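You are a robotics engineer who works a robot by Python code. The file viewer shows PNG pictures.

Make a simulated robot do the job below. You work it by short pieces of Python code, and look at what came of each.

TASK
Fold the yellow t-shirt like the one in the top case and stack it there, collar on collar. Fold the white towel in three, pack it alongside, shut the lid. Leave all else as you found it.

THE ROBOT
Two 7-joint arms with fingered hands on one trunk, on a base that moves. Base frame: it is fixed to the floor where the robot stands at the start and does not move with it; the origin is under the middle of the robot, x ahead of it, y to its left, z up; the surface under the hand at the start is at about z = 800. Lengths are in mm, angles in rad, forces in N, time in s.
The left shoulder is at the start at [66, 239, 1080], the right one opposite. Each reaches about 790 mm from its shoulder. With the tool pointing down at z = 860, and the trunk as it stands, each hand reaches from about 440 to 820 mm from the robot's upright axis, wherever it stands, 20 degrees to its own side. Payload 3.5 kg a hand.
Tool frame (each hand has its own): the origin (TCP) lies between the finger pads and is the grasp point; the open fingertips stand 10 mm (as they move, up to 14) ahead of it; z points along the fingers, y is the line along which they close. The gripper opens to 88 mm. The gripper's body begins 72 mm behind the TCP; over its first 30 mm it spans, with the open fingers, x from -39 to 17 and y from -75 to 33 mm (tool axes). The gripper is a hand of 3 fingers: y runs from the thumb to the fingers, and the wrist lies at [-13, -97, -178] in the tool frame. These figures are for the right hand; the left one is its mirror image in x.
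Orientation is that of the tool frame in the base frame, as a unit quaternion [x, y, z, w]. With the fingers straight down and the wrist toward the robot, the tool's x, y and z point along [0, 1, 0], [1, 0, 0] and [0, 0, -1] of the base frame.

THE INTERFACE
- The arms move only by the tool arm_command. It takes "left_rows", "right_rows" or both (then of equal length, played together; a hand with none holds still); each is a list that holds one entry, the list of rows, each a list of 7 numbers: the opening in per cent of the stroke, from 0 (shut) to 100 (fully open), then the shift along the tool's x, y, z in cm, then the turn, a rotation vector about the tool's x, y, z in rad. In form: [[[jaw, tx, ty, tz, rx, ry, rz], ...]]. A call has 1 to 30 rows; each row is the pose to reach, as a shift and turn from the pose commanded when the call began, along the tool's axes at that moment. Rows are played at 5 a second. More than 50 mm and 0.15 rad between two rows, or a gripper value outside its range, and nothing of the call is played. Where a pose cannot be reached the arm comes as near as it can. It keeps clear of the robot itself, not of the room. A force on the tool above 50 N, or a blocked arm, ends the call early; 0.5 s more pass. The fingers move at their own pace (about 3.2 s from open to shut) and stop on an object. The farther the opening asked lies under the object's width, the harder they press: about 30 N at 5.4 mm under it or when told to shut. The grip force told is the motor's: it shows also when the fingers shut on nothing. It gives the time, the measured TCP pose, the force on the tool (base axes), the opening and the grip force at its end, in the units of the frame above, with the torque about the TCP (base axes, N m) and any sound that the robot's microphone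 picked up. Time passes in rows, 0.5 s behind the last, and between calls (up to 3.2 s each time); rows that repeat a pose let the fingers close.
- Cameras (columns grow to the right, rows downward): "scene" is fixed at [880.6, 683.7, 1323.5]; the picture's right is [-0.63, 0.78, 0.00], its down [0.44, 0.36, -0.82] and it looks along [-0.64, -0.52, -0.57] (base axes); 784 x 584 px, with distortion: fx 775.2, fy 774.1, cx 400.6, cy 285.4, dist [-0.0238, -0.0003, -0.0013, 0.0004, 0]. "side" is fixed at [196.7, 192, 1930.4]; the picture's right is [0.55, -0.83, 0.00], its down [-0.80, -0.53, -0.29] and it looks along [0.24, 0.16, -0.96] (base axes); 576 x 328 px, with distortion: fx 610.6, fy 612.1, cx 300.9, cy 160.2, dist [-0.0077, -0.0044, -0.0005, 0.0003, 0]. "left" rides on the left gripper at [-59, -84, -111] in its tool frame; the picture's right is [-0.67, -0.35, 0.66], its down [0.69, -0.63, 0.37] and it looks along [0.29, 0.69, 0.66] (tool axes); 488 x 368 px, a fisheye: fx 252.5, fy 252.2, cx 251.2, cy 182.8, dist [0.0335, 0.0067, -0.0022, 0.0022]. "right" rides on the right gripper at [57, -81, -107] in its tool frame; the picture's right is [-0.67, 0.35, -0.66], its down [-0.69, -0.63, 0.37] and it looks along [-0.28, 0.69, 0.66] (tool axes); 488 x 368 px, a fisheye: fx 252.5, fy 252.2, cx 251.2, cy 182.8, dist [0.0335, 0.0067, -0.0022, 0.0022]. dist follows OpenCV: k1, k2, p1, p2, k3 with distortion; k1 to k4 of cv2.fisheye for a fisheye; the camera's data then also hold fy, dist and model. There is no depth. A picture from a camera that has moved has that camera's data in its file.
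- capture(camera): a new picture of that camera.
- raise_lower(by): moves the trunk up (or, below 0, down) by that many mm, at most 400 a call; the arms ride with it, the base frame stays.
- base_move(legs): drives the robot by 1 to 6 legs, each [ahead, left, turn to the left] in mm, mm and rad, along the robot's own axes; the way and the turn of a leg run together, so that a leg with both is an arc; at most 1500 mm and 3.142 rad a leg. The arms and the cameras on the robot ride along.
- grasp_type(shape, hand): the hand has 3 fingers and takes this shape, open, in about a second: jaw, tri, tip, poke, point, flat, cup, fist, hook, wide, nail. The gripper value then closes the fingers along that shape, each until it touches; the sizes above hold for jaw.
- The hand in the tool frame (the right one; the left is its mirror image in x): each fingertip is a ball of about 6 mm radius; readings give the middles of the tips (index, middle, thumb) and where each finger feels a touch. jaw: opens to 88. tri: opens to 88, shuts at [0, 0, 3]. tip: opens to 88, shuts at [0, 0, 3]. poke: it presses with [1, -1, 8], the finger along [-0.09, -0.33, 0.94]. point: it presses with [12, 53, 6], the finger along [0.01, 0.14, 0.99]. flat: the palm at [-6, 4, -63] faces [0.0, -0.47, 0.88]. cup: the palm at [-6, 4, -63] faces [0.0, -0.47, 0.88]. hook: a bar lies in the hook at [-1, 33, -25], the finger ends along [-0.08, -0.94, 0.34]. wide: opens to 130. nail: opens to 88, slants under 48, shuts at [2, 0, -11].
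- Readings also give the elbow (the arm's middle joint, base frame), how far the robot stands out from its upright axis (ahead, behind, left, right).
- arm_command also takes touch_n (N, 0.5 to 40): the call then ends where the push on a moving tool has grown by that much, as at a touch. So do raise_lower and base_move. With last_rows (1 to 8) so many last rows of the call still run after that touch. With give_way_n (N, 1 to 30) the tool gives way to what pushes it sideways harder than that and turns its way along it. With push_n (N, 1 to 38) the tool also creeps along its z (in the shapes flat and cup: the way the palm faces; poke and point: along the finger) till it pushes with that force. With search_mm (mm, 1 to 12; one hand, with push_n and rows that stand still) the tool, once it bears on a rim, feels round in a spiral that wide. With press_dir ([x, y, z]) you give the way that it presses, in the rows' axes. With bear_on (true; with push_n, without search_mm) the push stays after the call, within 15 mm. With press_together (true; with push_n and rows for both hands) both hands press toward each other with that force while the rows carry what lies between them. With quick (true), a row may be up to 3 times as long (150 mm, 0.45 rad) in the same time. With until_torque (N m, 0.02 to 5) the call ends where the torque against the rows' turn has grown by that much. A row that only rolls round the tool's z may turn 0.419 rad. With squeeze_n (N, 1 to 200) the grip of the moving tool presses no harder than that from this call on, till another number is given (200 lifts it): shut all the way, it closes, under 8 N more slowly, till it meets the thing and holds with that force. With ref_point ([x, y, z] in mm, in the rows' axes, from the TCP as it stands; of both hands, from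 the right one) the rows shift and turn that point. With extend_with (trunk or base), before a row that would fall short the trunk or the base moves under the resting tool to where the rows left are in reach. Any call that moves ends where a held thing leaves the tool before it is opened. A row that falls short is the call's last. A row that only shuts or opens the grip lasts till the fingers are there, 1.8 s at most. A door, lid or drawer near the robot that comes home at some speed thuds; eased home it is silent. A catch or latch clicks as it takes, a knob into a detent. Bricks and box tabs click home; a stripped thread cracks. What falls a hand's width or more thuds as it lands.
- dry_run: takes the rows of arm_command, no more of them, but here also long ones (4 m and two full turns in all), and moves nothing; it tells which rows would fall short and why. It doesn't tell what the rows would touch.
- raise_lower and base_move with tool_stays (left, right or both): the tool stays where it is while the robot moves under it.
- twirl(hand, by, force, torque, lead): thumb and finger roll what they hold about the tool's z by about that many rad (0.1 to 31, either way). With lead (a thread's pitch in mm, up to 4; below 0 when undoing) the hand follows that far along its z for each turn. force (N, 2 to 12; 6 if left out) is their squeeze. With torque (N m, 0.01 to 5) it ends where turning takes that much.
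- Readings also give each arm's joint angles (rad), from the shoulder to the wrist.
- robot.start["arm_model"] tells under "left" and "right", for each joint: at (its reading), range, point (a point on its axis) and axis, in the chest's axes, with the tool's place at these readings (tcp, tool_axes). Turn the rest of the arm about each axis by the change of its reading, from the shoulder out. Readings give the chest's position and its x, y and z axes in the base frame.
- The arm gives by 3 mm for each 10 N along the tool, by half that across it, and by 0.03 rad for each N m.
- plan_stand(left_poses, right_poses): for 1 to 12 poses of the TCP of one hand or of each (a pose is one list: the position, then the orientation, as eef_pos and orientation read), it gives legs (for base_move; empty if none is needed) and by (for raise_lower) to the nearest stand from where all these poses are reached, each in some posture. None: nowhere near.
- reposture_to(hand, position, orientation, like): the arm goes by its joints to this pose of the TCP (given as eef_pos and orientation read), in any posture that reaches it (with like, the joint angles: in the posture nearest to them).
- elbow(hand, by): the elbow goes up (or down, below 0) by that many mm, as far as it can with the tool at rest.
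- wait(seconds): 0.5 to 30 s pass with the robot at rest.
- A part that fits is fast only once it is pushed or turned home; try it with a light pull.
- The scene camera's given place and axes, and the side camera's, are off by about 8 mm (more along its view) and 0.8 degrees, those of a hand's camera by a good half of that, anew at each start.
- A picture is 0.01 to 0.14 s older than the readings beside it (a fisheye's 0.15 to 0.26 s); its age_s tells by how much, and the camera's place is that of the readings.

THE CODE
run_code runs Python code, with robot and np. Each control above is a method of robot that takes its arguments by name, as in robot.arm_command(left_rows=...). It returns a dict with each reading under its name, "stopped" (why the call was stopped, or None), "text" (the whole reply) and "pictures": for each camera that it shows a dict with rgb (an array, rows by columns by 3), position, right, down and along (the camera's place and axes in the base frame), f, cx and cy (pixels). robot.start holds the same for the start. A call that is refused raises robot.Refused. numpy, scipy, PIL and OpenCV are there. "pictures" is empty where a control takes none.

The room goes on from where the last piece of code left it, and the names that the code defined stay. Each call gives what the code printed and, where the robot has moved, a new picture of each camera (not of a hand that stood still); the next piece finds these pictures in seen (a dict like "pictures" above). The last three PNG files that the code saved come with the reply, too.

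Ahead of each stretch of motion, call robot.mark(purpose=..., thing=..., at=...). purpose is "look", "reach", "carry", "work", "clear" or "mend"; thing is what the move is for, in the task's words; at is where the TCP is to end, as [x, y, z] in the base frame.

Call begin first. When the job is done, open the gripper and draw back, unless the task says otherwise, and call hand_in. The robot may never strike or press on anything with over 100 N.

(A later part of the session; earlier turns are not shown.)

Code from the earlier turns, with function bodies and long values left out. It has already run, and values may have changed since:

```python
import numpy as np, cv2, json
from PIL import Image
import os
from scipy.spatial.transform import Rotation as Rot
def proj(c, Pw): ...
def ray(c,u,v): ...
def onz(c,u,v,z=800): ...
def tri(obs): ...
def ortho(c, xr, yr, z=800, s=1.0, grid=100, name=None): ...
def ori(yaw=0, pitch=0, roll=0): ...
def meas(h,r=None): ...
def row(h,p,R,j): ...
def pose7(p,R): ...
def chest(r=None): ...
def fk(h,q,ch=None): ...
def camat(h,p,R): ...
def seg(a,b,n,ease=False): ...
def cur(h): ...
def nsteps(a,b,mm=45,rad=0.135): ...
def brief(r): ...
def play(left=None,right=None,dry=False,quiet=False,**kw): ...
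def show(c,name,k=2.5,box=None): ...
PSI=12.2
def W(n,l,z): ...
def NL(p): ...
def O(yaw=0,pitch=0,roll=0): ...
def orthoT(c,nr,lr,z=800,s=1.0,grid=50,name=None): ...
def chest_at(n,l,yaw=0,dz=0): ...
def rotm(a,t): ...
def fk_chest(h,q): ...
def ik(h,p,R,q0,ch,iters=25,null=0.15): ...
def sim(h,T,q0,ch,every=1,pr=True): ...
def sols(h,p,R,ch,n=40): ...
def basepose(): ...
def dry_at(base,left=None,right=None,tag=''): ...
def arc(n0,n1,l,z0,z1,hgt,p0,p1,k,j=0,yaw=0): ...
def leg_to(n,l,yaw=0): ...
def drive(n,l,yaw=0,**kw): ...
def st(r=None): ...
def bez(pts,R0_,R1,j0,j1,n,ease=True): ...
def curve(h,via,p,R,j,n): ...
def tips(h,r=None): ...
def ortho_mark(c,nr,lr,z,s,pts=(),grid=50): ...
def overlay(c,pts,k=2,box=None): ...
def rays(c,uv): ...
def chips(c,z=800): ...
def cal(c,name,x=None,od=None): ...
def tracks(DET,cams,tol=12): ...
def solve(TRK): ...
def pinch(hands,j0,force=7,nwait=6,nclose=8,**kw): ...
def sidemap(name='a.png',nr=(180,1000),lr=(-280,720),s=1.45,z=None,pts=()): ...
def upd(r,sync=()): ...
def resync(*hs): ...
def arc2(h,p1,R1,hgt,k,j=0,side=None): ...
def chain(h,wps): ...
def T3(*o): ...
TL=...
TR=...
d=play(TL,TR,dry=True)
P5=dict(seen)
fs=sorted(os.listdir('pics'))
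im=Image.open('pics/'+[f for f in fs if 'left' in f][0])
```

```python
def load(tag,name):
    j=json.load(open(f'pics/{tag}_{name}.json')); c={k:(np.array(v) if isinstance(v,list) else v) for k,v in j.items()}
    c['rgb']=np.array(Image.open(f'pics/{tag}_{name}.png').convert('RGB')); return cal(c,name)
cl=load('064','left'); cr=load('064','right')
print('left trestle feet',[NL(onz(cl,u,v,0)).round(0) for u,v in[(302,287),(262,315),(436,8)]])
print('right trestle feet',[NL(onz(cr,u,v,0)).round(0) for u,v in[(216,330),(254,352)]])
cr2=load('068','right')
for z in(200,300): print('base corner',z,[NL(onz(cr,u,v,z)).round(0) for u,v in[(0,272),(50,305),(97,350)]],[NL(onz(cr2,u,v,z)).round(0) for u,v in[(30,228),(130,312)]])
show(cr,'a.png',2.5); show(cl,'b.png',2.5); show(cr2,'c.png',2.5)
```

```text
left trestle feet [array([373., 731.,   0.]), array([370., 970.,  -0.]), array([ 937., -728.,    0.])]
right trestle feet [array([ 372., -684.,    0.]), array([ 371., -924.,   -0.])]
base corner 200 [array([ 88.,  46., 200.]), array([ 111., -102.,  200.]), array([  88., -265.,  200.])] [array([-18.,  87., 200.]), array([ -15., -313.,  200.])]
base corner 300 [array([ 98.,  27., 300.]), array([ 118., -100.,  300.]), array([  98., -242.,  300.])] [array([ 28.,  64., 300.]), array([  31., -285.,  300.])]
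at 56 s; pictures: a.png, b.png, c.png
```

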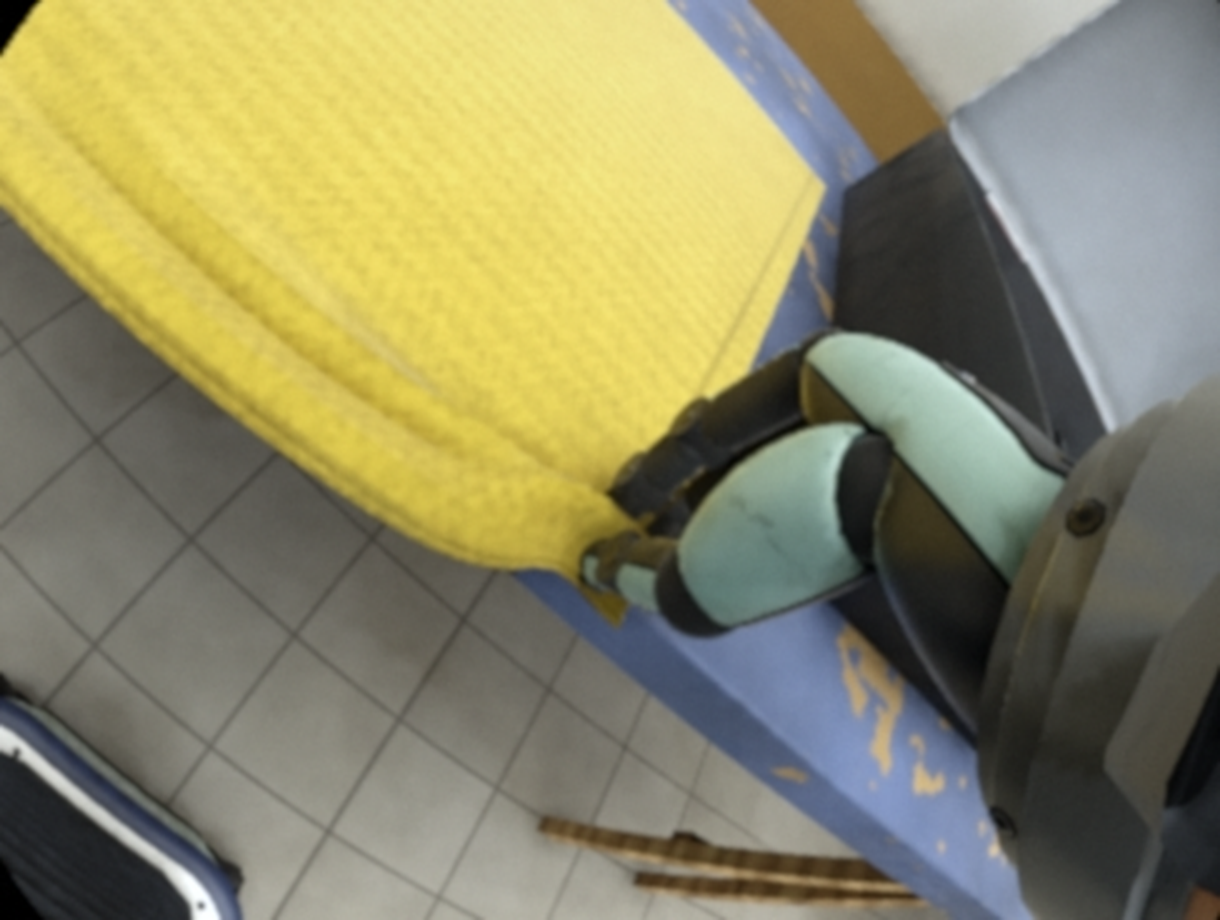

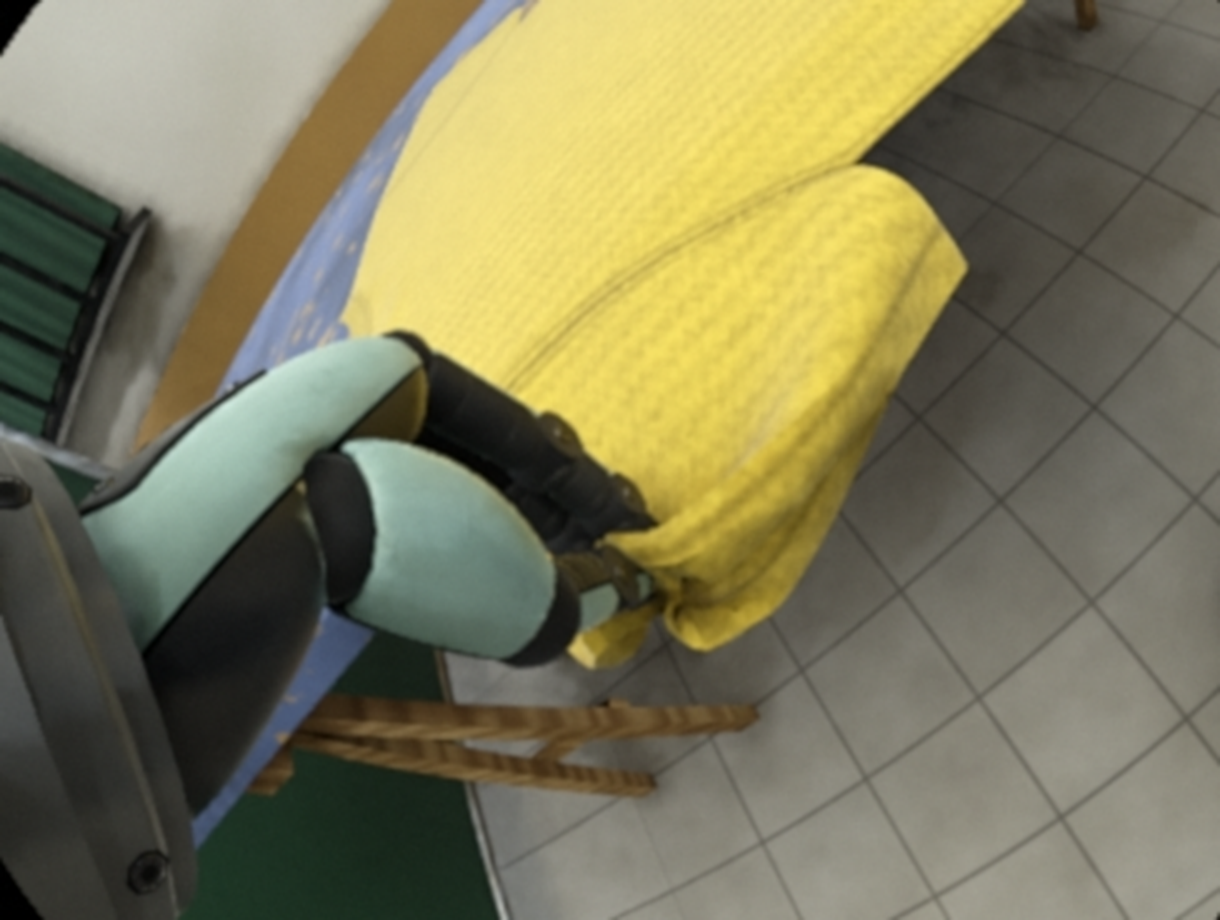

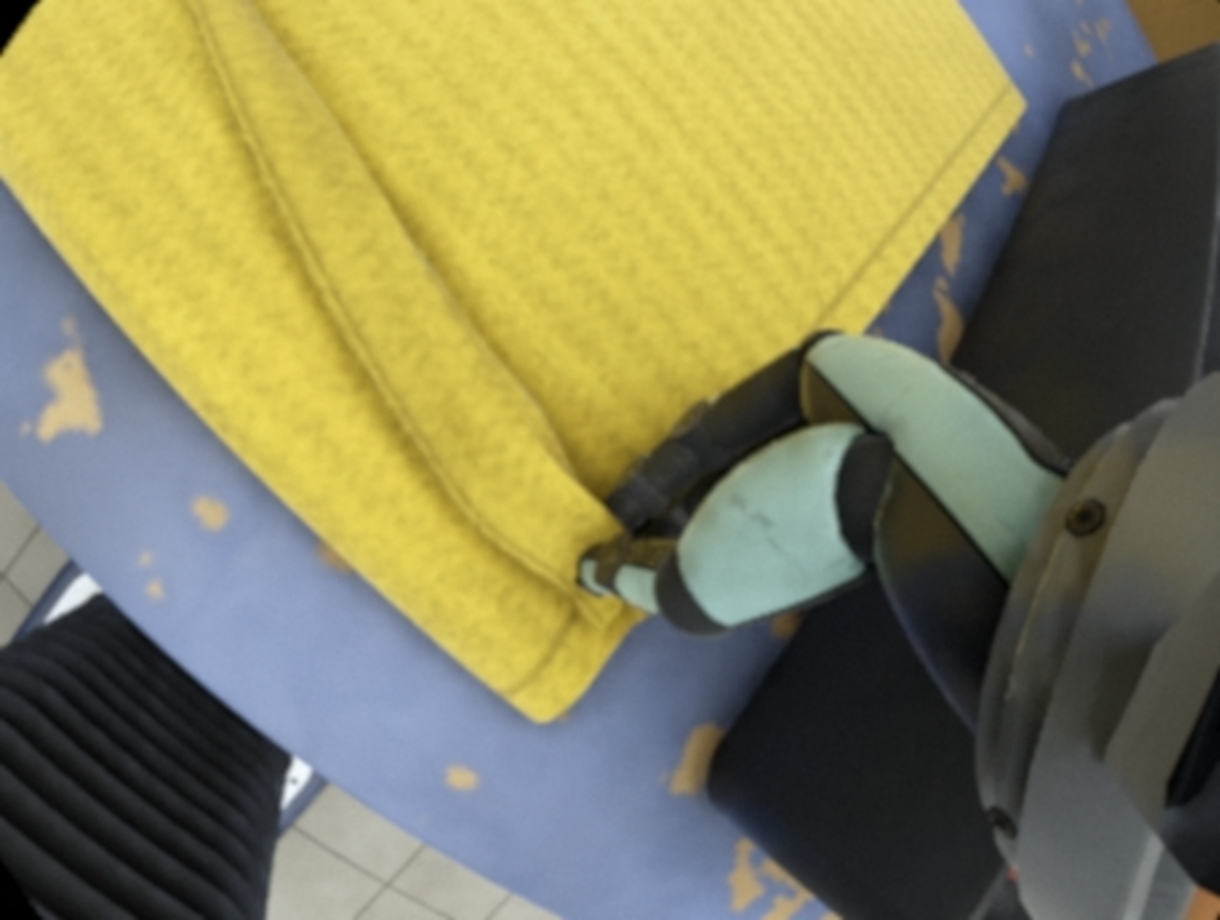

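```python
def dry2(base,left,right,tag='',full=False):
    b,t=basepose(); D=Rot.from_euler('z',t-np.radians(PSI+base[2])); B=W(base[0],base[1],0)
    m=lambda T:[(b+D.apply(np.asarray(p,float)-B),D*R,j) for p,R,j in T]
    kw={h+'_rows':[[row(h,*w) for w in m(T)]] for h,T in(('left',left),('right',right)) if T}
    try:
        r=robot.dry_run(**kw); L=[x[:260].replace('; with extend_with the robot looks for a place from which the rows are in reach','') for x in r['text'].split('\n') if 'fingertips' not in x]
        print(tag,base,' | '.join(L)); return 'short' not in r['text']
    except robot.Refused as e: print(tag,base,'REFUSED',e)
def hemT(n,yaw,dl):
    return [(W(n,-140,930),O(yaw),50),(W(n,-152,850),O(yaw),50),(W(n,-152,808),O(yaw),50),(W(n,-140,880),O(yaw),0),(W(n,-152+dl/2,1000),O(yaw),0),(W(n,-152+dl,900),O(yaw),0),(W(n,-152+dl,820),O(yaw),0),(W(n,-152+dl+60,820),O(yaw),50)]
for b,dl in[((0,250,-45),150),((0,300,-60),150),((0,350,-60),200),((-30,300,-50),200),((0,200,-45),150),((20,400,-75),200),((-50,150,-30),200),((-50,100,-30),200)]:
    dry2(b,hemT(553,-95,dl),hemT(373,-85,dl),dl)
```

```text
150 (0, 250, -45) every row is in reach
150 (0, 300, -60) right hand would fall short: row 8 (row 8: the arm would meet the robot's body; short by 60.0 mm and 0.0 rad; no clear posture reaches the last pose from here; it does with the base 71.0 mm ahead and 71.0 to the left; it does with the tool turned by [0.244, 0.
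200 (0, 350, -60) right hand would fall short: row 8 (row 8: the arm would meet the robot's body; short by 60.0 mm and 0.0 rad; no clear posture reaches the last pose from here; it does with the base 71.0 mm ahead and 71.0 to the left; it does with the tool turned by [0.244, 0.
200 (-30, 300, -50) right hand would fall short: row 8 (row 8: the arm would meet the robot's body; short by 39.0 mm and 0.0 rad; no clear posture reaches the last pose from here; it does with the base 71.0 mm ahead and 71.0 to the left; it does with the tool turned by [0.157, 0.
150 (0, 200, -45) right hand would fall short: row 8 (row 8: the arm would meet the robot's body; short by 30.0 mm and 0.0 rad; no clear posture reaches the last pose from here; it does with the base 71.0 mm ahead and 71.0 to the left; it does with the tool turned by [0.175, 0.
200 (20, 400, -75) right hand would fall short: row 1, 2, 3, 4, 5, 6, 7, 8 (row 1: the arm would meet the robot's body; short by 38.0 mm and 0.052 rad; no clear posture reaches the last pose from here; it does with the base 0.0 mm ahead and 100.0 to the left; it does with the to
200 (-50, 150, -30) right hand would fall short: row 6, 8 (row 6: the arm would meet the robot's body; short by 12.0 mm and 0.0 rad; no clear posture reaches the last pose from here; it does with the base 71.0 mm ahead and 71.0 to the left; it does with the tool turned by [0.209,
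200 (-50, 100, -30) right hand would fall short: row 6, 7, 8 (row 6: the arm would meet the robot's body; short by 94.0 mm and 0.0 rad; no clear posture reaches the last pose from here; it does with the base 0.0 mm ahead and 100.0 to the left; it does with the tool turned by [0.4
at 56 s; pictures: scene, side
```

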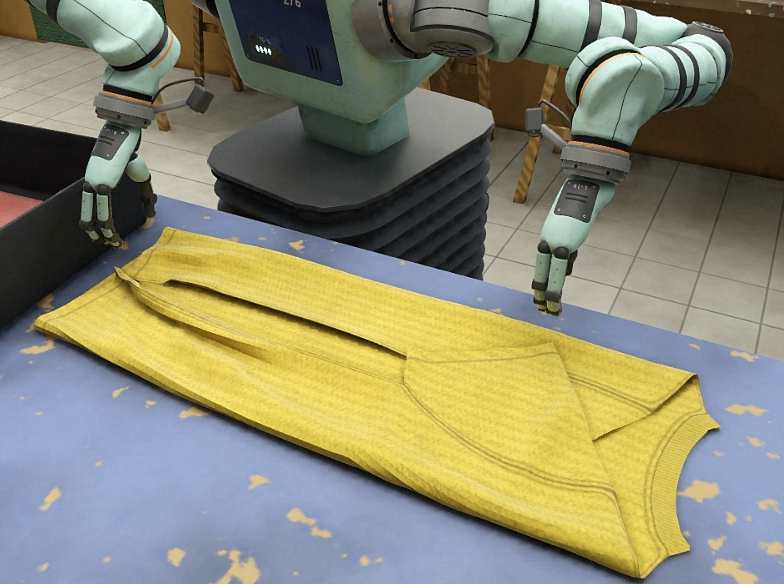

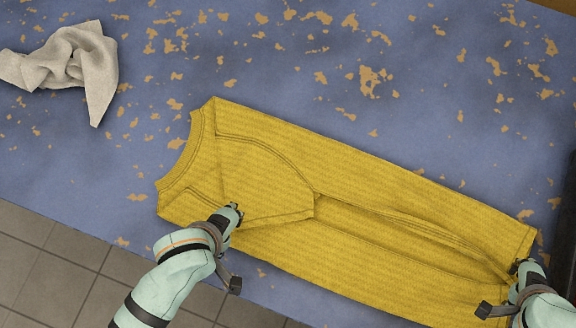

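```python
ok=dry2((0,262,-45),hemT(553,-95,150),hemT(373,-85,150))
if ok:
    robot.mark(purpose='reach',thing='yellow t-shirt: hem corners',at=W(553,-145,850).tolist())
    r=drive(0,262,-45); st()
    TL=curve('left',[W(590,100,920),W(556,-110,900)],W(553,-142,848),O(-95,0),52,18)
    TR=curve('right',[W(372,-130,885)],W(374,-144,848),O(-85,0),52,12)
    d=play(TL,TR,dry=True)
    if 'short' not in d['text'] and not r['stopped']:
        r=play(TL,TR,quiet=True); st()
        cl=cal(robot.capture(camera='left')['pictures']['left'],'left'); cr=cal(robot.capture(camera='right')['pictures']['right'],'right')
        TP=np.vstack([tips('left'),tips('right')])
        a=ortho_mark(cl,(320,640),(-260,-40),806,3,TP); b=ortho_mark(cr,(320,640),(-260,-40),806,3,TP)
        Image.fromarray(np.hstack([a,b])).save('b.png')
```

```text
(0, 262, -45) every row is in reach
base [  4. 265.   0.] -45.8 stopped None
t 59.0 stopped None
  left NL [512.2 437.3 875.6] cmd [514.3 440.3 875. ] F [-0.6, 0.3, -1.6] open 46.0 grip 0.0 q [-0.83, 0.88, 1.08, 2.41, 1.77, -1.53, 0.7] elb [ 250.  678. 1015.]
  right NL [322.8 -14.7 875.2] cmd [325.  -11.6 875. ] F [-0.3, -1.0, -1.4] open 46.2 grip 0.1 q [2.11, 0.59, -1.73, 2.05, -2.33, 1.41, -1.66] elb [  95. -182. 1195.]
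left hand would fall short: row 13, 14, 15, 16, 17, 18 (row 13: joint 1, 2 at its end (1 is at the shoulder); short by 18.0 mm and 0.035 rad; another posture of the arm reaches the last pose; with extend_with the robot looks for a place from which the rows are in reach)
left fingertips at the last pose, as now bent (base frame): [[569.0, -54.0, 842.0], [583.0, -53.0, 841.0], [566.0, 6.0, 842.0]]
right fingertips at the last pose, as now bent (base frame): [[407.0, -91.0, 844.0], [394.0, -95.0, 844.0], [385.0, -36.0, 845.0]]
at 59 s; pictures: scene, right, left, side
```

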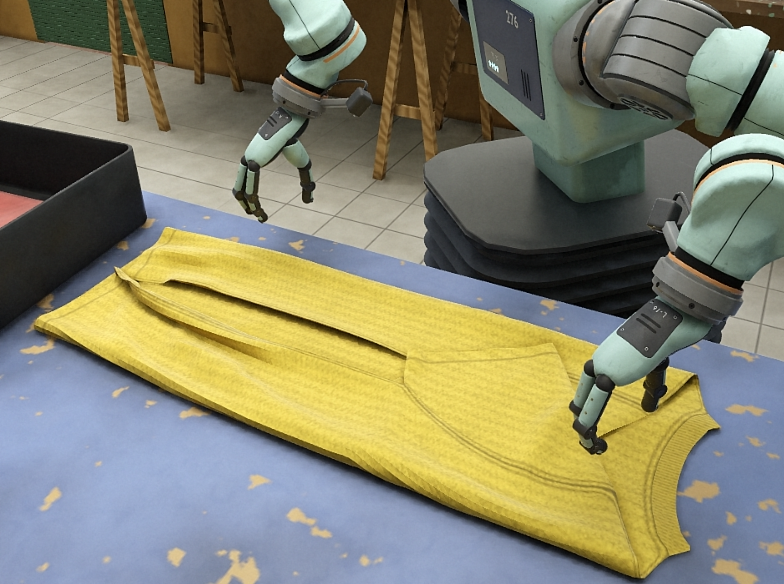

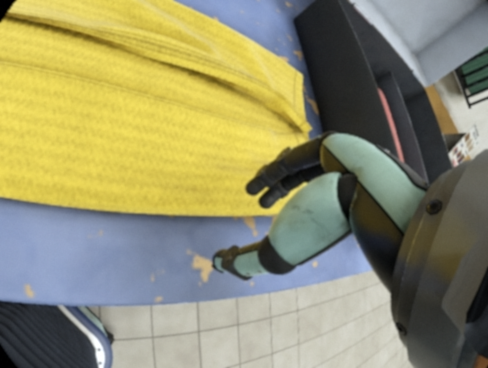

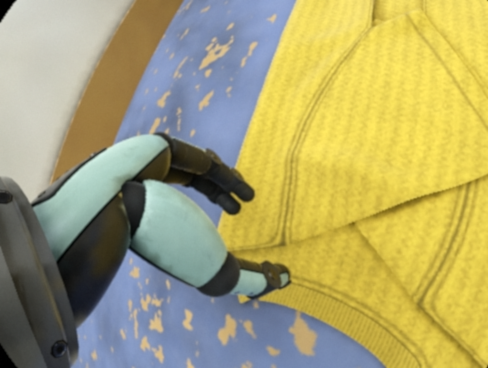

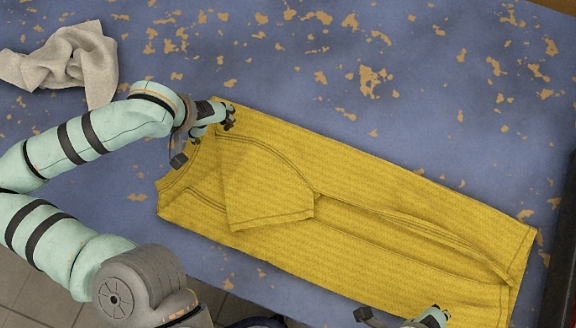

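```python
resync()
def drytxt(left=None,right=None):
    T={h:t for h,t in(('left',left),('right',right)) if t}; n=max(len(t) for t in T.values())
    for h in T: T[h]=list(T[h])+[T[h][-1]]*(n-len(T[h]))
    idx=np.unique(np.linspace(0,n-1,min(n,30)).round().astype(int))
    r=robot.dry_run(**{h+'_rows':[[row(h,*T[h][i]) for i in idx]] for h in T})
    return ' | '.join(x[:240] for x in r['text'].split('\n') if 'fingertips' not in x)
for via in([],[W(540,-100,900)],[W(500,150,880),W(540,-110,880)],[W(600,300,870),W(560,-110,870)],[W(650,300,870),W(600,-110,870)],[W(550,-120,940)]):
    TL=curve('left',via,W(553,-142,848),O(-95,0),52,18); print([NL(v).round().tolist() for v in via],drytxt(TL))
```

```text
[] every row is in reach
[[540.0, -100.0, 900.0]] left hand would fall short: row 13, 14, 15, 16, 17, 18 (row 13: joint 1, 2 at its end (1 is at the shoulder); short by 15.0 mm and 0.017 rad; another posture of the arm reaches the last pose; with extend_with the robot looks for a place fro
[[500.0, 150.0, 880.0], [540.0, -110.0, 880.0]] every row is in reach
[[600.0, 300.0, 870.0], [560.0, -110.0, 870.0]] every row is in reach
[[650.0, 300.0, 870.0], [600.0, -110.0, 870.0]] every row is in reach
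[[550.0, -120.0, 940.0]] left hand would fall short: row 13, 14, 15, 16, 17, 18 (row 13: joint 1, 2 at its end (1 is at the shoulder); short by 16.0 mm and 0.035 rad; another posture of the arm reaches the last pose; with extend_with the robot looks for a place fro
at 59 s; pictures: scene, side
```

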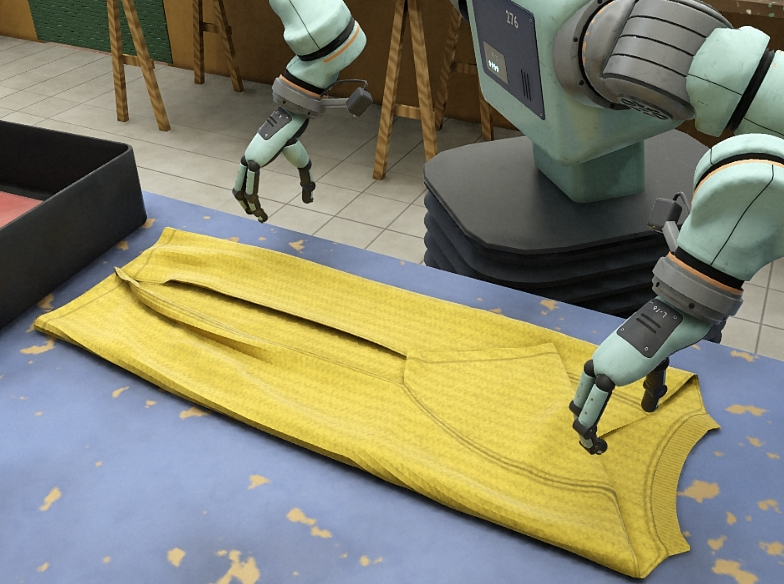

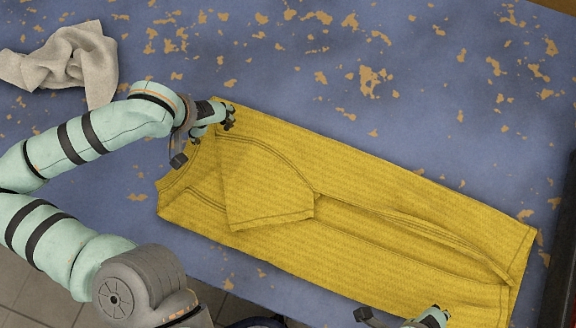

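```python
TL=curve('left',[W(600,300,858),W(560,-110,858)],W(553,-142,848),O(-95,0),52,18)
TR=curve('right',[W(372,-130,885)],W(374,-144,848),O(-85,0),52,12)
t=drytxt(TL,TR); print(t)
def handmaps(nr,lr,z=806,s=3,name='b.png'):
    cl=cal(robot.capture(camera='left')['pictures']['left'],'left'); cr=cal(robot.capture(camera='right')['pictures']['right'],'right')
    TP=np.vstack([tips('left'),tips('right')])
    Image.fromarray(np.hstack([ortho_mark(cl,nr,lr,z,s,TP),ortho_mark(cr,nr,lr,z,s,TP)])).save(name); return cl,cr
if 'short' not in t:
    r=play(TL,TR,quiet=True); st(); handmaps((320,640),(-260,-40))
```

```text
every row is in reach
t 63.1 stopped None
  left NL [ 554.2 -141.9  844.6] cmd [ 553. -142.  848.] F [0.3, -0.3, -1.5] open 46.6 grip 0.1 q [1.27, 0.6, -0.63, 1.13, 1.59, -1.39, 0.09] elb [490. 227. 980.]
  right NL [ 373.4 -143.9  847.5] cmd [ 374. -144.  848.] F [-1.1, -0.3, 0.1] open 45.8 grip 0.1 q [2.06, 0.45, -1.87, 1.56, -2.32, 1.7, -1.39] elb [ 125. -163. 1166.]
at 63 s; pictures: scene, right, left, side, b.png
```

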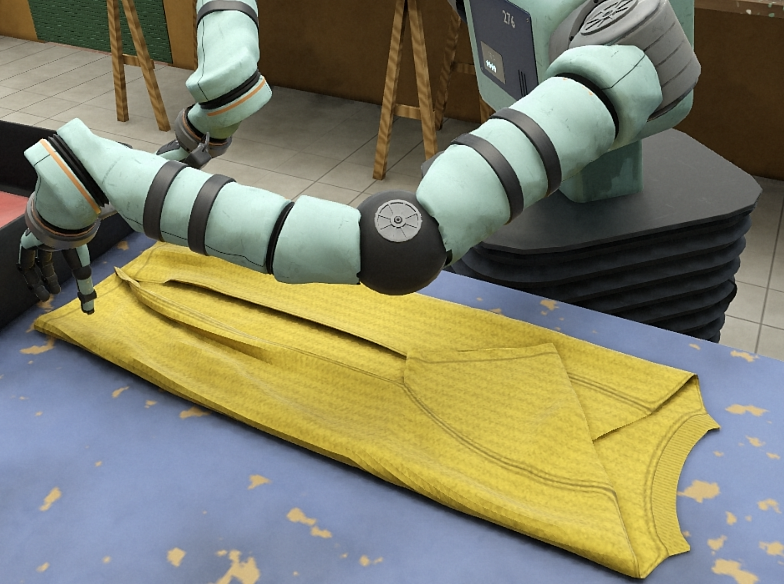

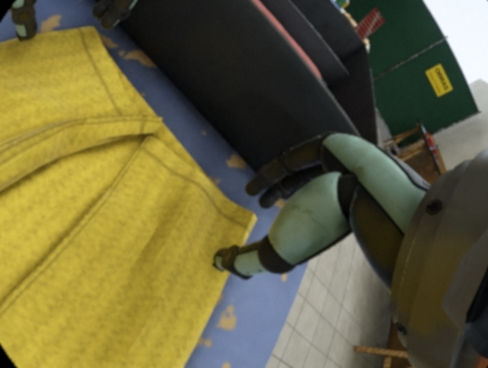

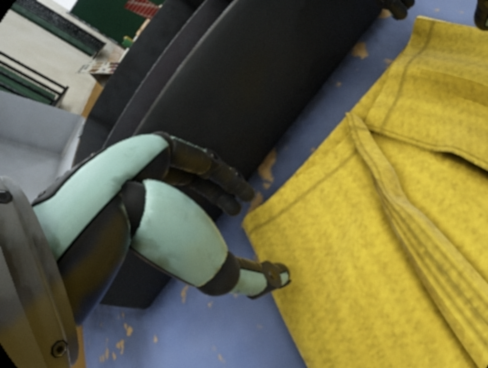

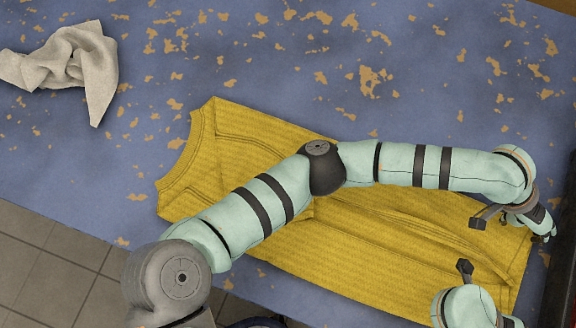

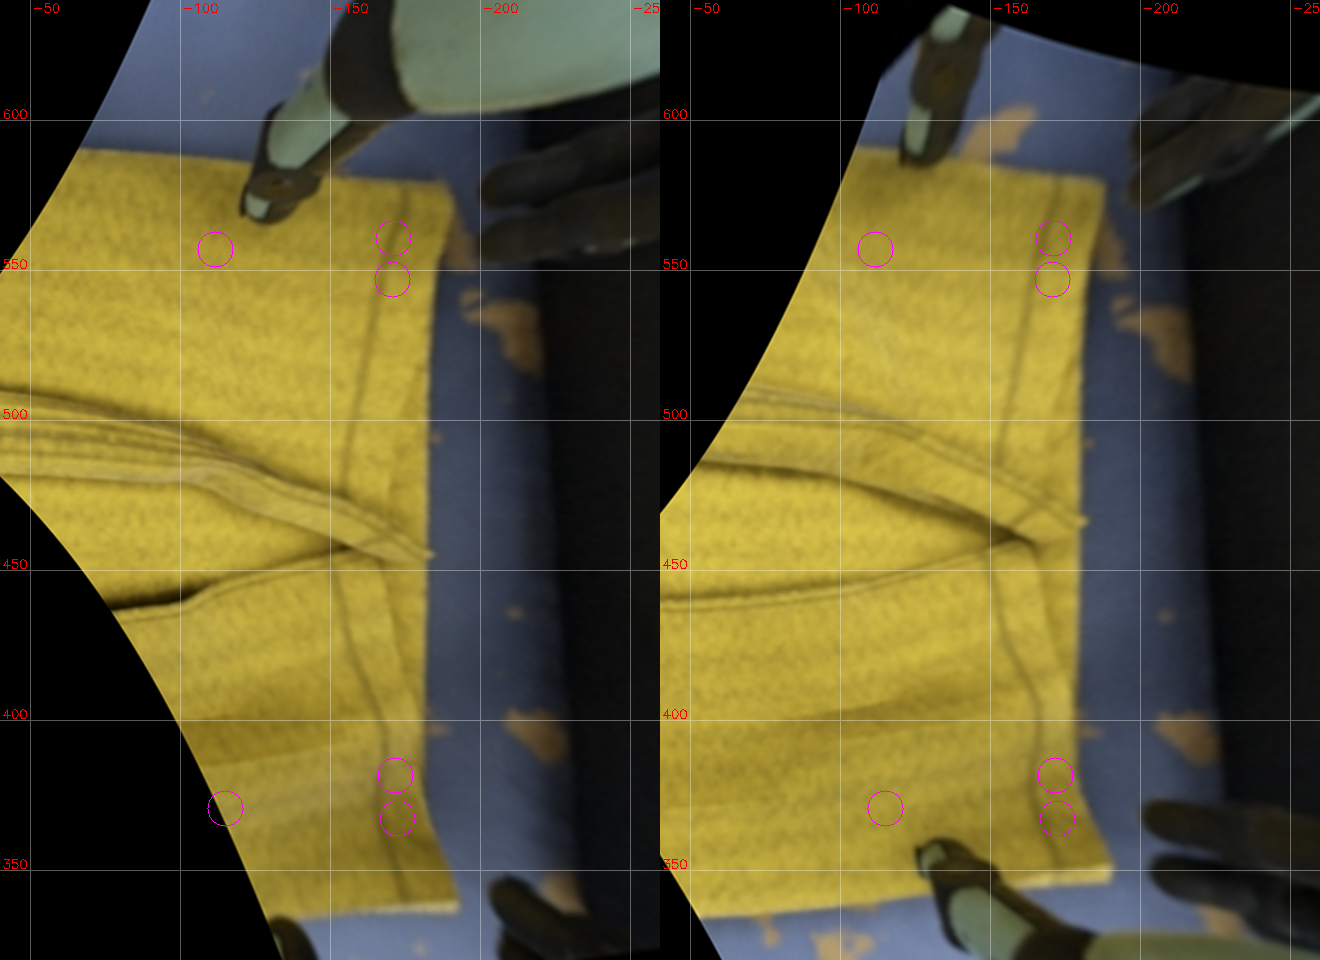

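```python
resync()
TL=curve('left',[W(549,-153,838)],W(549,-154,818),O(-95,-2),52,4); TR=curve('right',[W(379,-153,838)],W(379,-153,818),O(-85,-2),52,4)
t=drytxt(TL,TR); print(t)
if 'short' not in t:
    r=play(TL,TR,quiet=True); st()
    r=pinch(['left','right'],52,force=8,nwait=4); print(r['left_fingertips'],r['right_fingertips'])
    sidemap(nr=(250,800))
```

```text
every row is in reach
t 64.5 stopped None
  left NL [ 548.9 -154.3  817.3] cmd [ 549. -154.  818.] F [0.8, 0.1, -1.4] open 46.6 grip 0.0 q [1.28, 0.53, -0.65, 1.02, 1.55, -1.36, 0.04] elb [478. 209. 975.]
  right NL [ 378.9 -153.1  817.6] cmd [ 379. -153.  818.] F [-0.7, -1.1, -0.3] open 46.0 grip 0.0 q [1.98, 0.42, -1.87, 1.49, -2.32, 1.64, -1.4] elb [ 129. -166. 1142.]
t 70.0 stopped None
  left NL [ 547.8 -153.6  809.8] cmd [ 547.8 -153.6  809.8] F [0.9, 0.4, 8.7] open 11.6 grip 30.8 q [1.27, 0.52, -0.65, 1.0, 1.53, -1.33, 0.02] elb [476. 208. 971.]
  right NL [ 378.2 -152.4  810.5] cmd [ 378.2 -152.4  810.5] F [-1.1, 0.9, 6.7] open 7.6 grip 29.0 q [1.97, 0.42, -1.88, 1.48, -2.33, 1.62, -1.39] elb [ 130. -166. 1136.]
   left_mean force [1.72, -0.27, 6.7]
   left_touch [[-8.0, 12.1, 9.1], None, None]
   right_mean force [-0.36, -0.93, 6.67]
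[[-3.5, 12.1, 2.8], [8.7, 12.1, 3.3], [-0.8, -2.0, -1.0]] [[6.7, 10.4, 3.0], [-10.8, 10.5, 2.5], [0.1, -2.3, -0.8]]
at 70 s; pictures: scene, right, left, side, a.png
```

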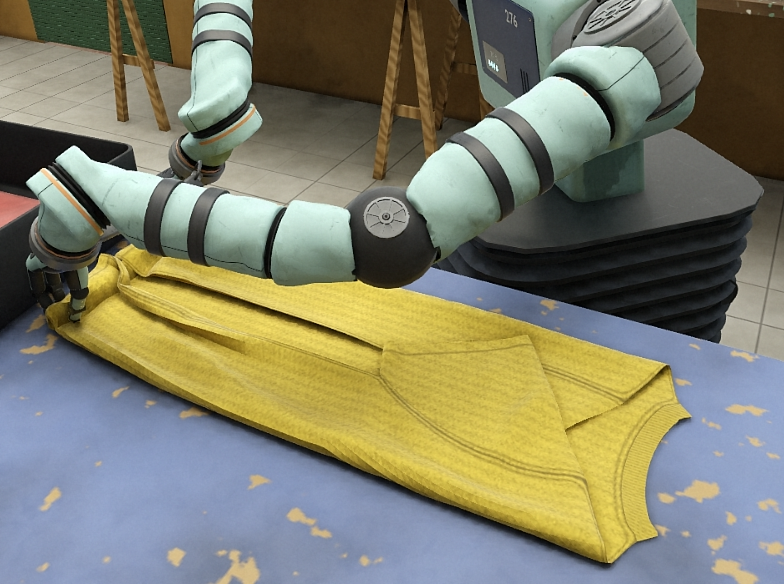

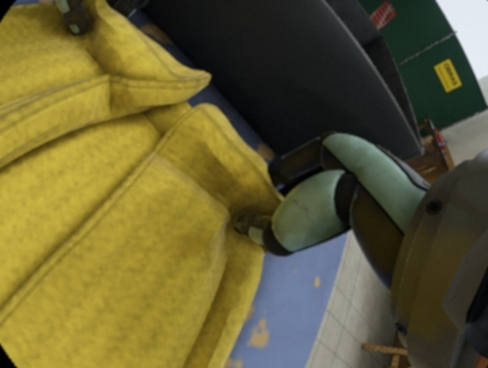

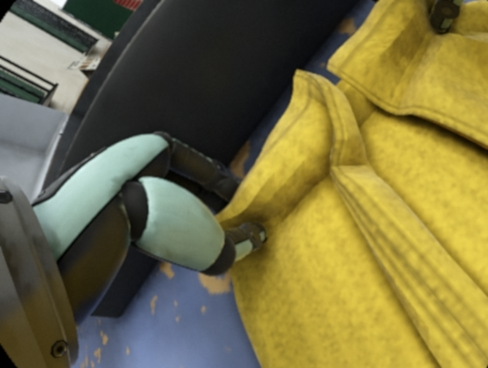

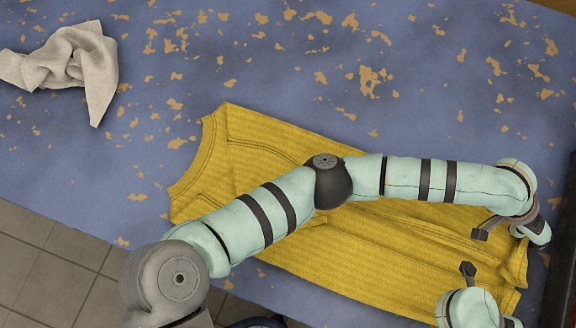

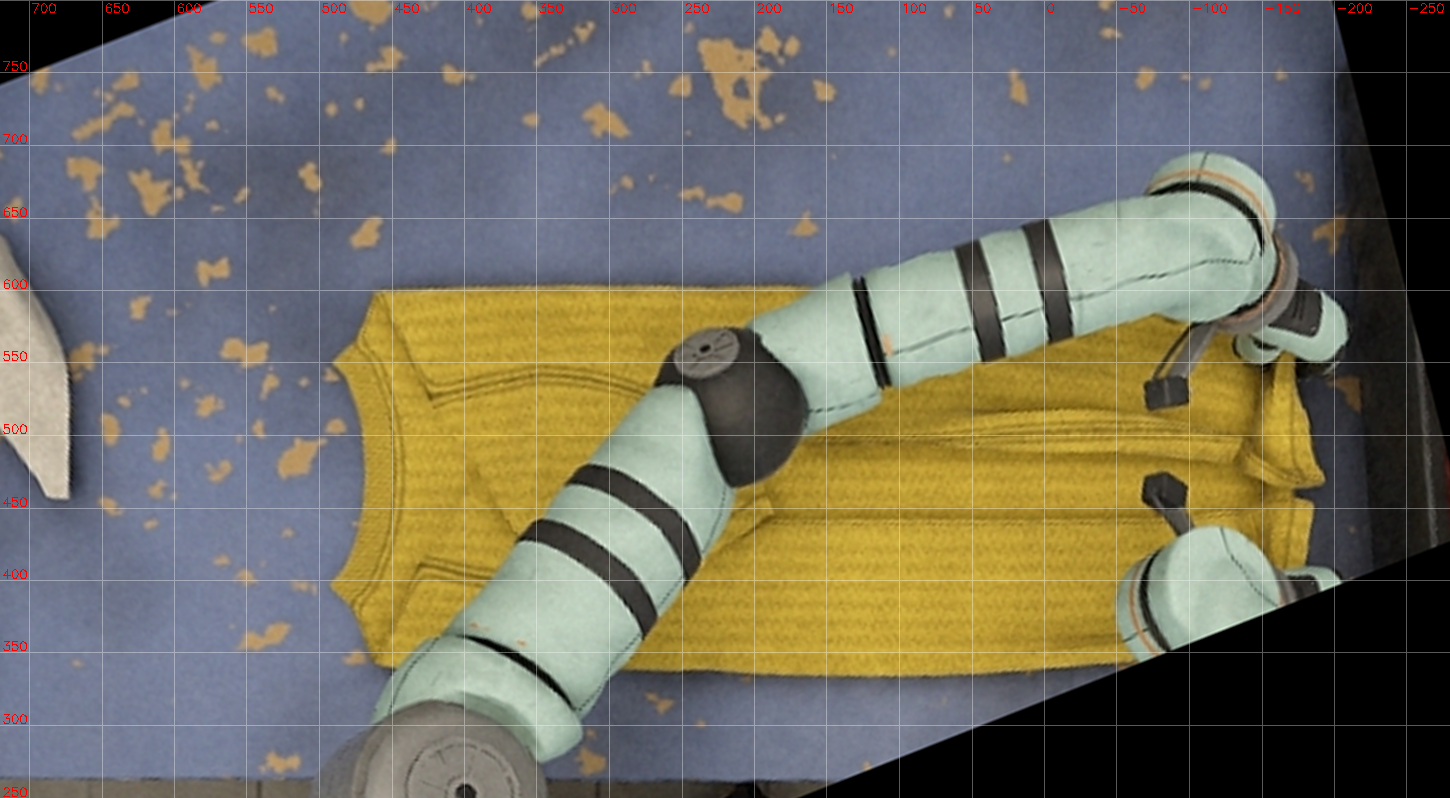

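```python
TL=curve('left',[W(549,-135,880)],W(551,-40,950),O(-95,0),0,8); TR=curve('right',[W(379,-134,880)],W(381,-39,950),O(-85,0),0,8)
t=drytxt(TL,TR); print(t)
if 'short' not in t:
    robot.mark(purpose='work',thing='yellow t-shirt: fold the hem up to the collar',at=W(556,410,835).tolist())
    r=play(TL,TR,quiet=True); st()
    cl=robot.capture(camera='left')['pictures']['left']; cr=robot.capture(camera='right')['pictures']['right']
    show(cl,'a.png',2.5); show(cr,'b.png',2.5); show(robot.capture(camera='scene')['pictures']['scene'],'c.png',3,(0,50,450,450))
```

```text
every row is in reach
t 72.1 stopped None
  left NL [552.6 -40.  945.7] cmd [551. -40. 950.] F [-0.1, -1.7, -0.9] open 10.4 grip 30.2 q [1.21, 0.95, -0.53, 1.6, 1.86, -1.62, 0.36] elb [ 531.  319. 1018.]
  right NL [382.3 -39.1 946.5] cmd [381. -39. 950.] F [0.3, 0.2, -2.7] open 5.8 grip 30.0 q [2.32, 0.33, -1.75, 1.57, -2.13, 1.89, -1.43] elb [ 141. -100. 1234.]
at 73 s; pictures: scene, right, left, side, a.png, b.png, c.png
```

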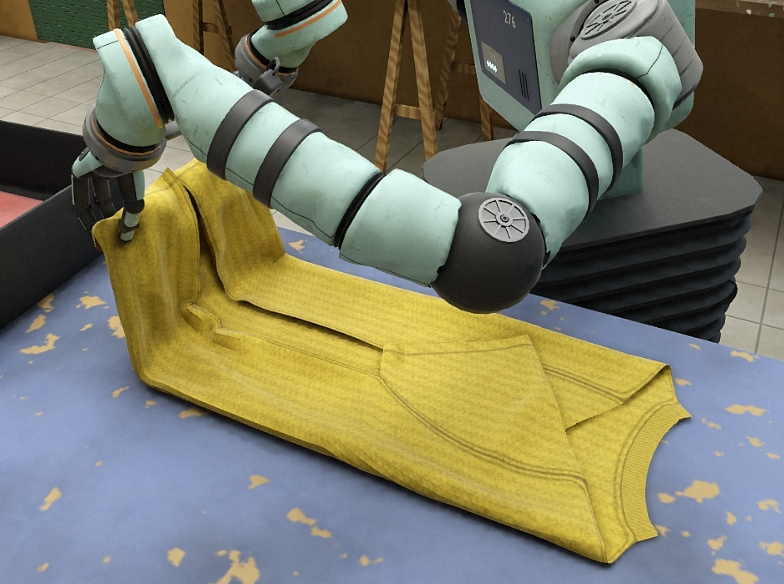

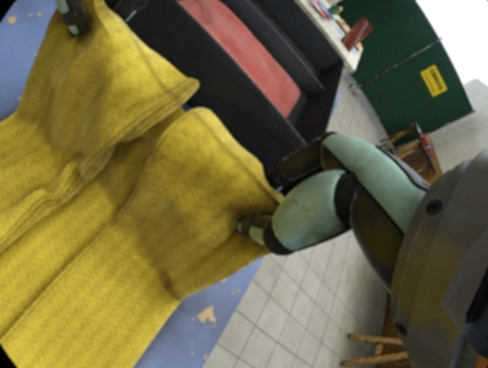

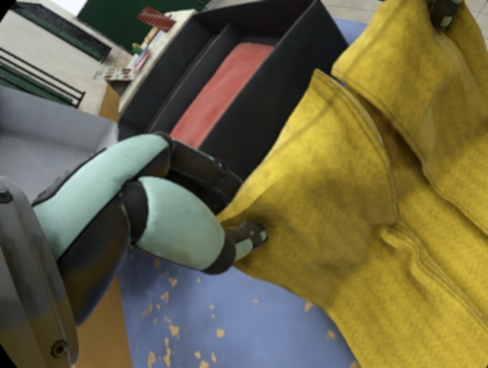

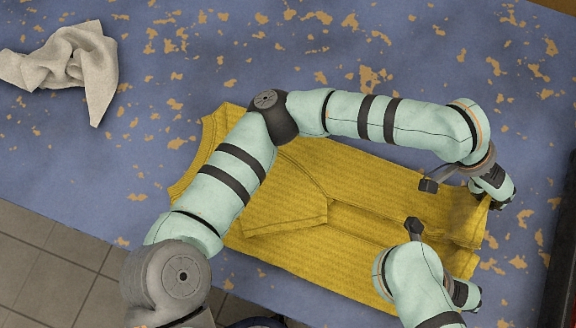

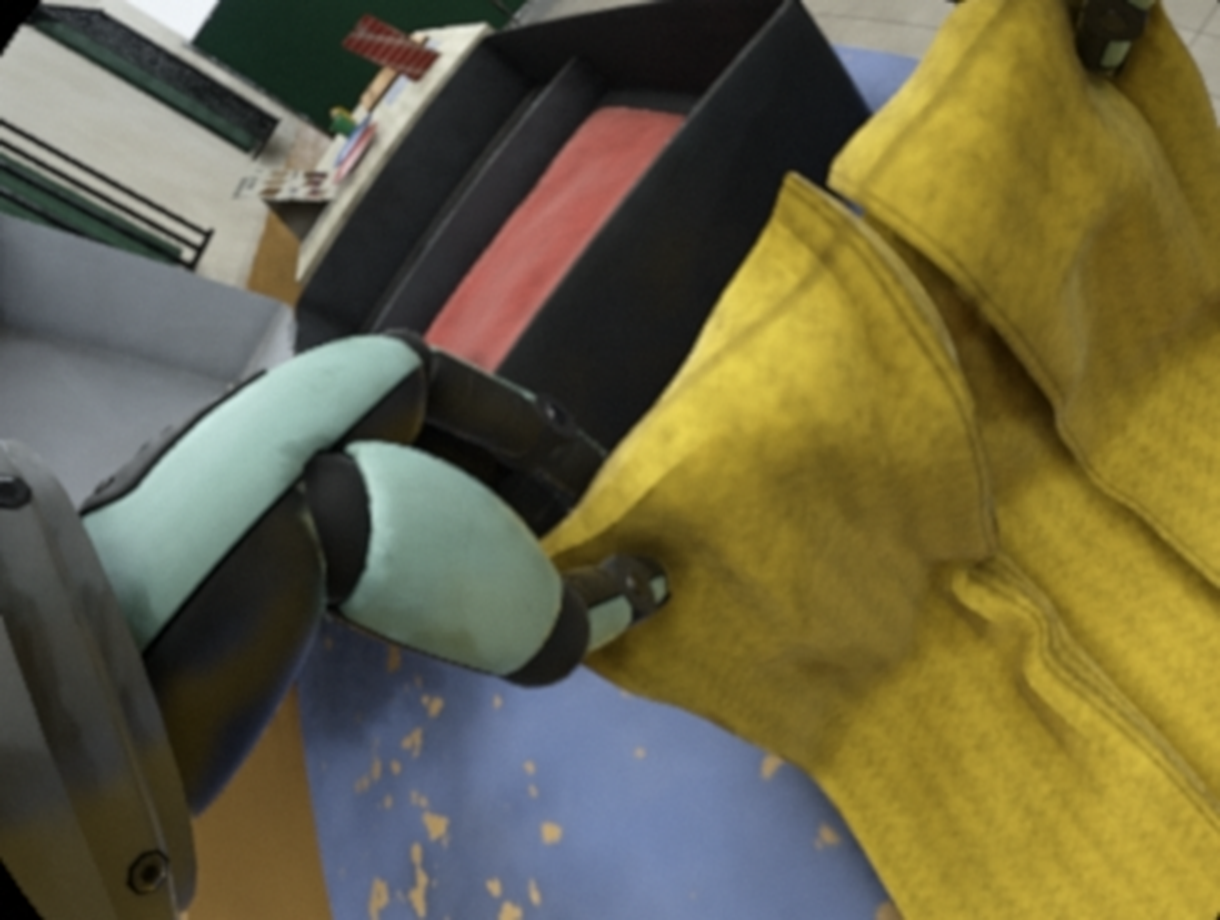

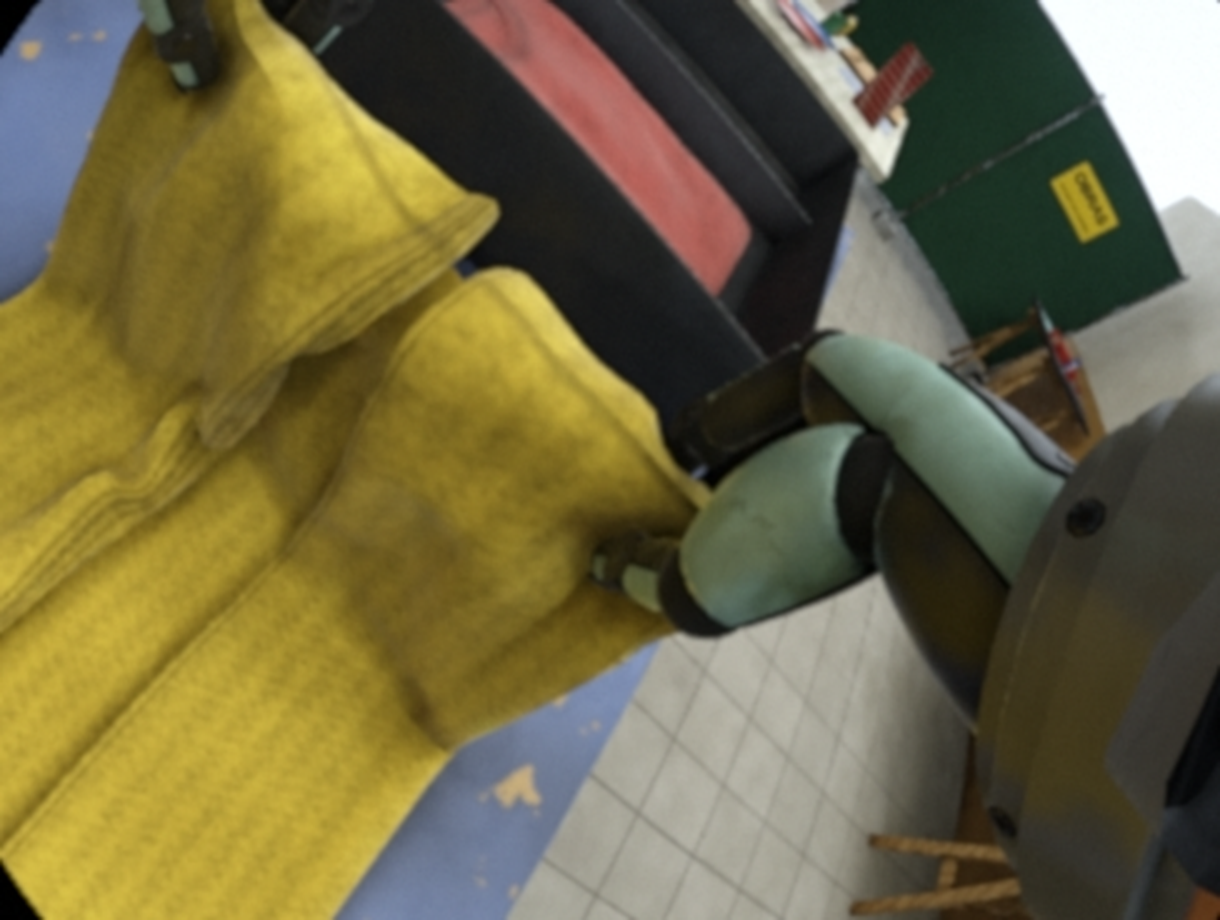

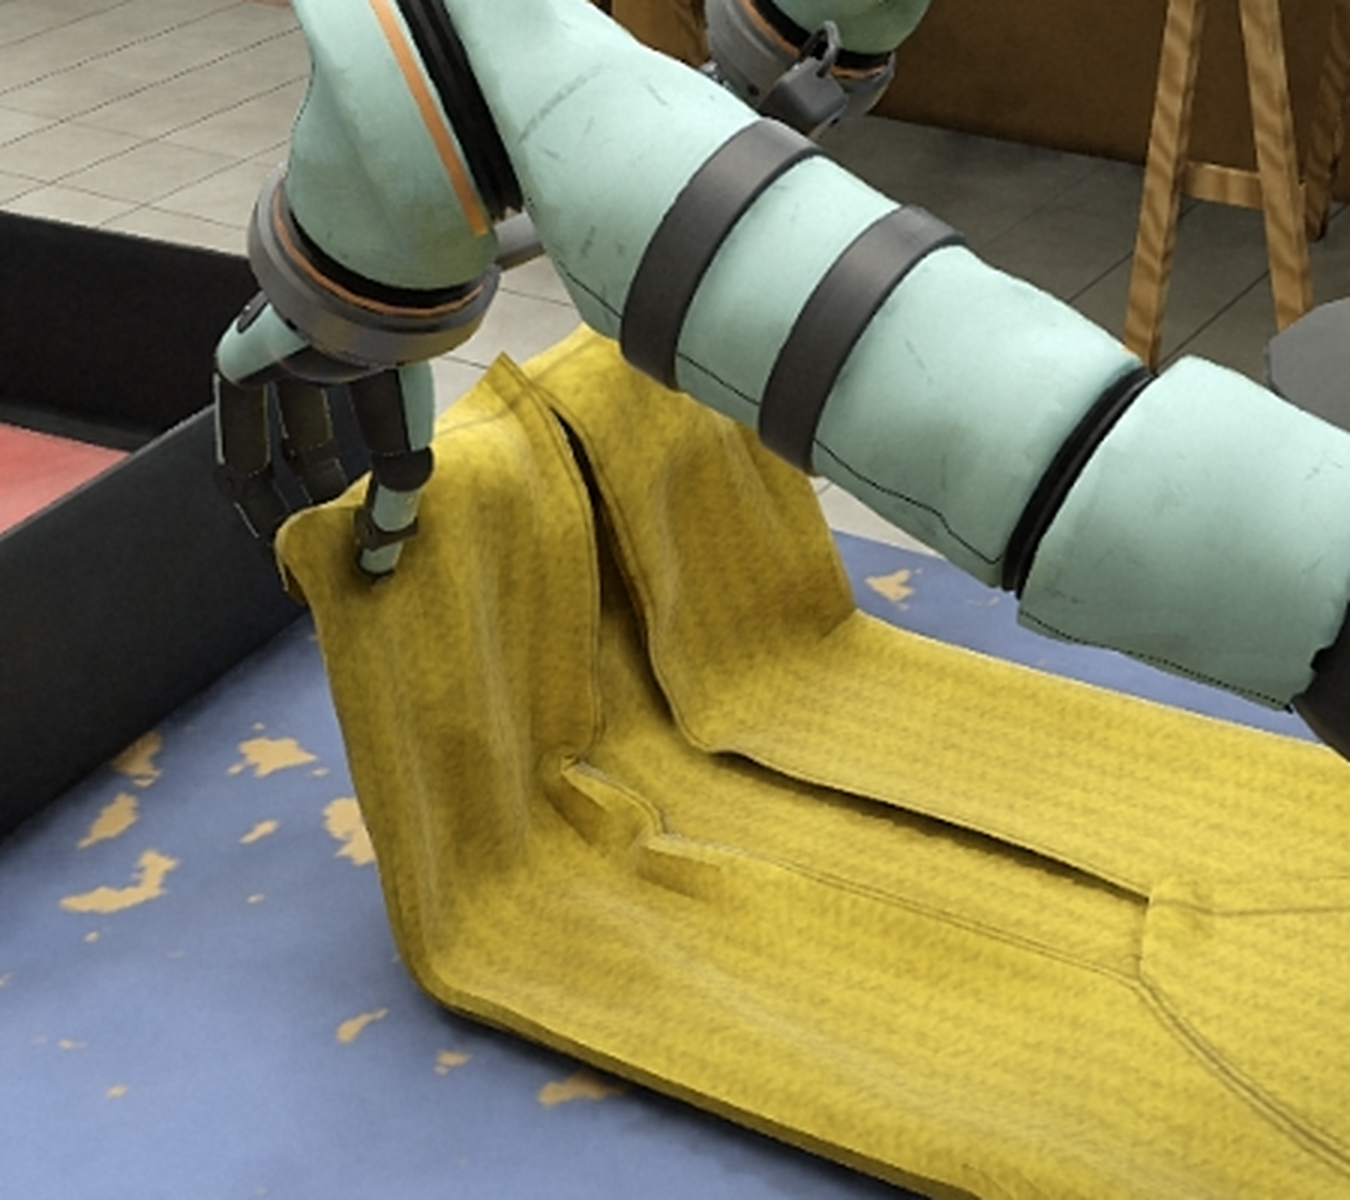

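```python
resync()
b=NL(basepose()[0]); yw=np.degrees(basepose()[1])-PSI
r=drive(b[0]+6,b[1]+305,yw); st()
if not r['stopped']:
    r=drive(b[0]+6,715,yw,tool_stays='both'); st()
    sidemap(nr=(250,800))
```

```text
base [  8. 568.   0.] -45.7 stopped None
t 75.2 stopped None
  left NL [560.1 265.1 944.7] cmd [557.3 263.4 945.7] F [1.4, -1.5, -2.0] open 10.4 grip 29.9 q [1.21, 0.95, -0.54, 1.6, 1.86, -1.62, 0.36] elb [ 538.  624. 1018.]
  right NL [390.1 265.5 946.2] cmd [387.  264.  946.5] F [-1.0, 2.0, -2.9] open 5.8 grip 30.1 q [2.32, 0.33, -1.75, 1.57, -2.13, 1.89, -1.43] elb [ 149.  205. 1234.]
base [  7. 715.   0.] -46.0 stopped None
t 79.1 stopped None
  left NL [558.8 263.  945.1] cmd [557.3 263.4 945.7] F [0.0, -0.9, -2.0] open 10.4 grip 30.0 q [1.55, 0.52, -0.63, 0.88, 1.69, -1.53, 0.11] elb [ 484.  622. 1052.]
  right NL [388.5 264.  946.1] cmd [387.  264.  946.5] F [-0.3, -0.1, -1.5] open 5.8 grip 30.0 q [2.22, 0.57, -1.86, 1.5, -2.16, 1.7, -1.62] elb [ 104.  286. 1224.]
at 79 s; pictures: scene, right, left, side, a.png
```

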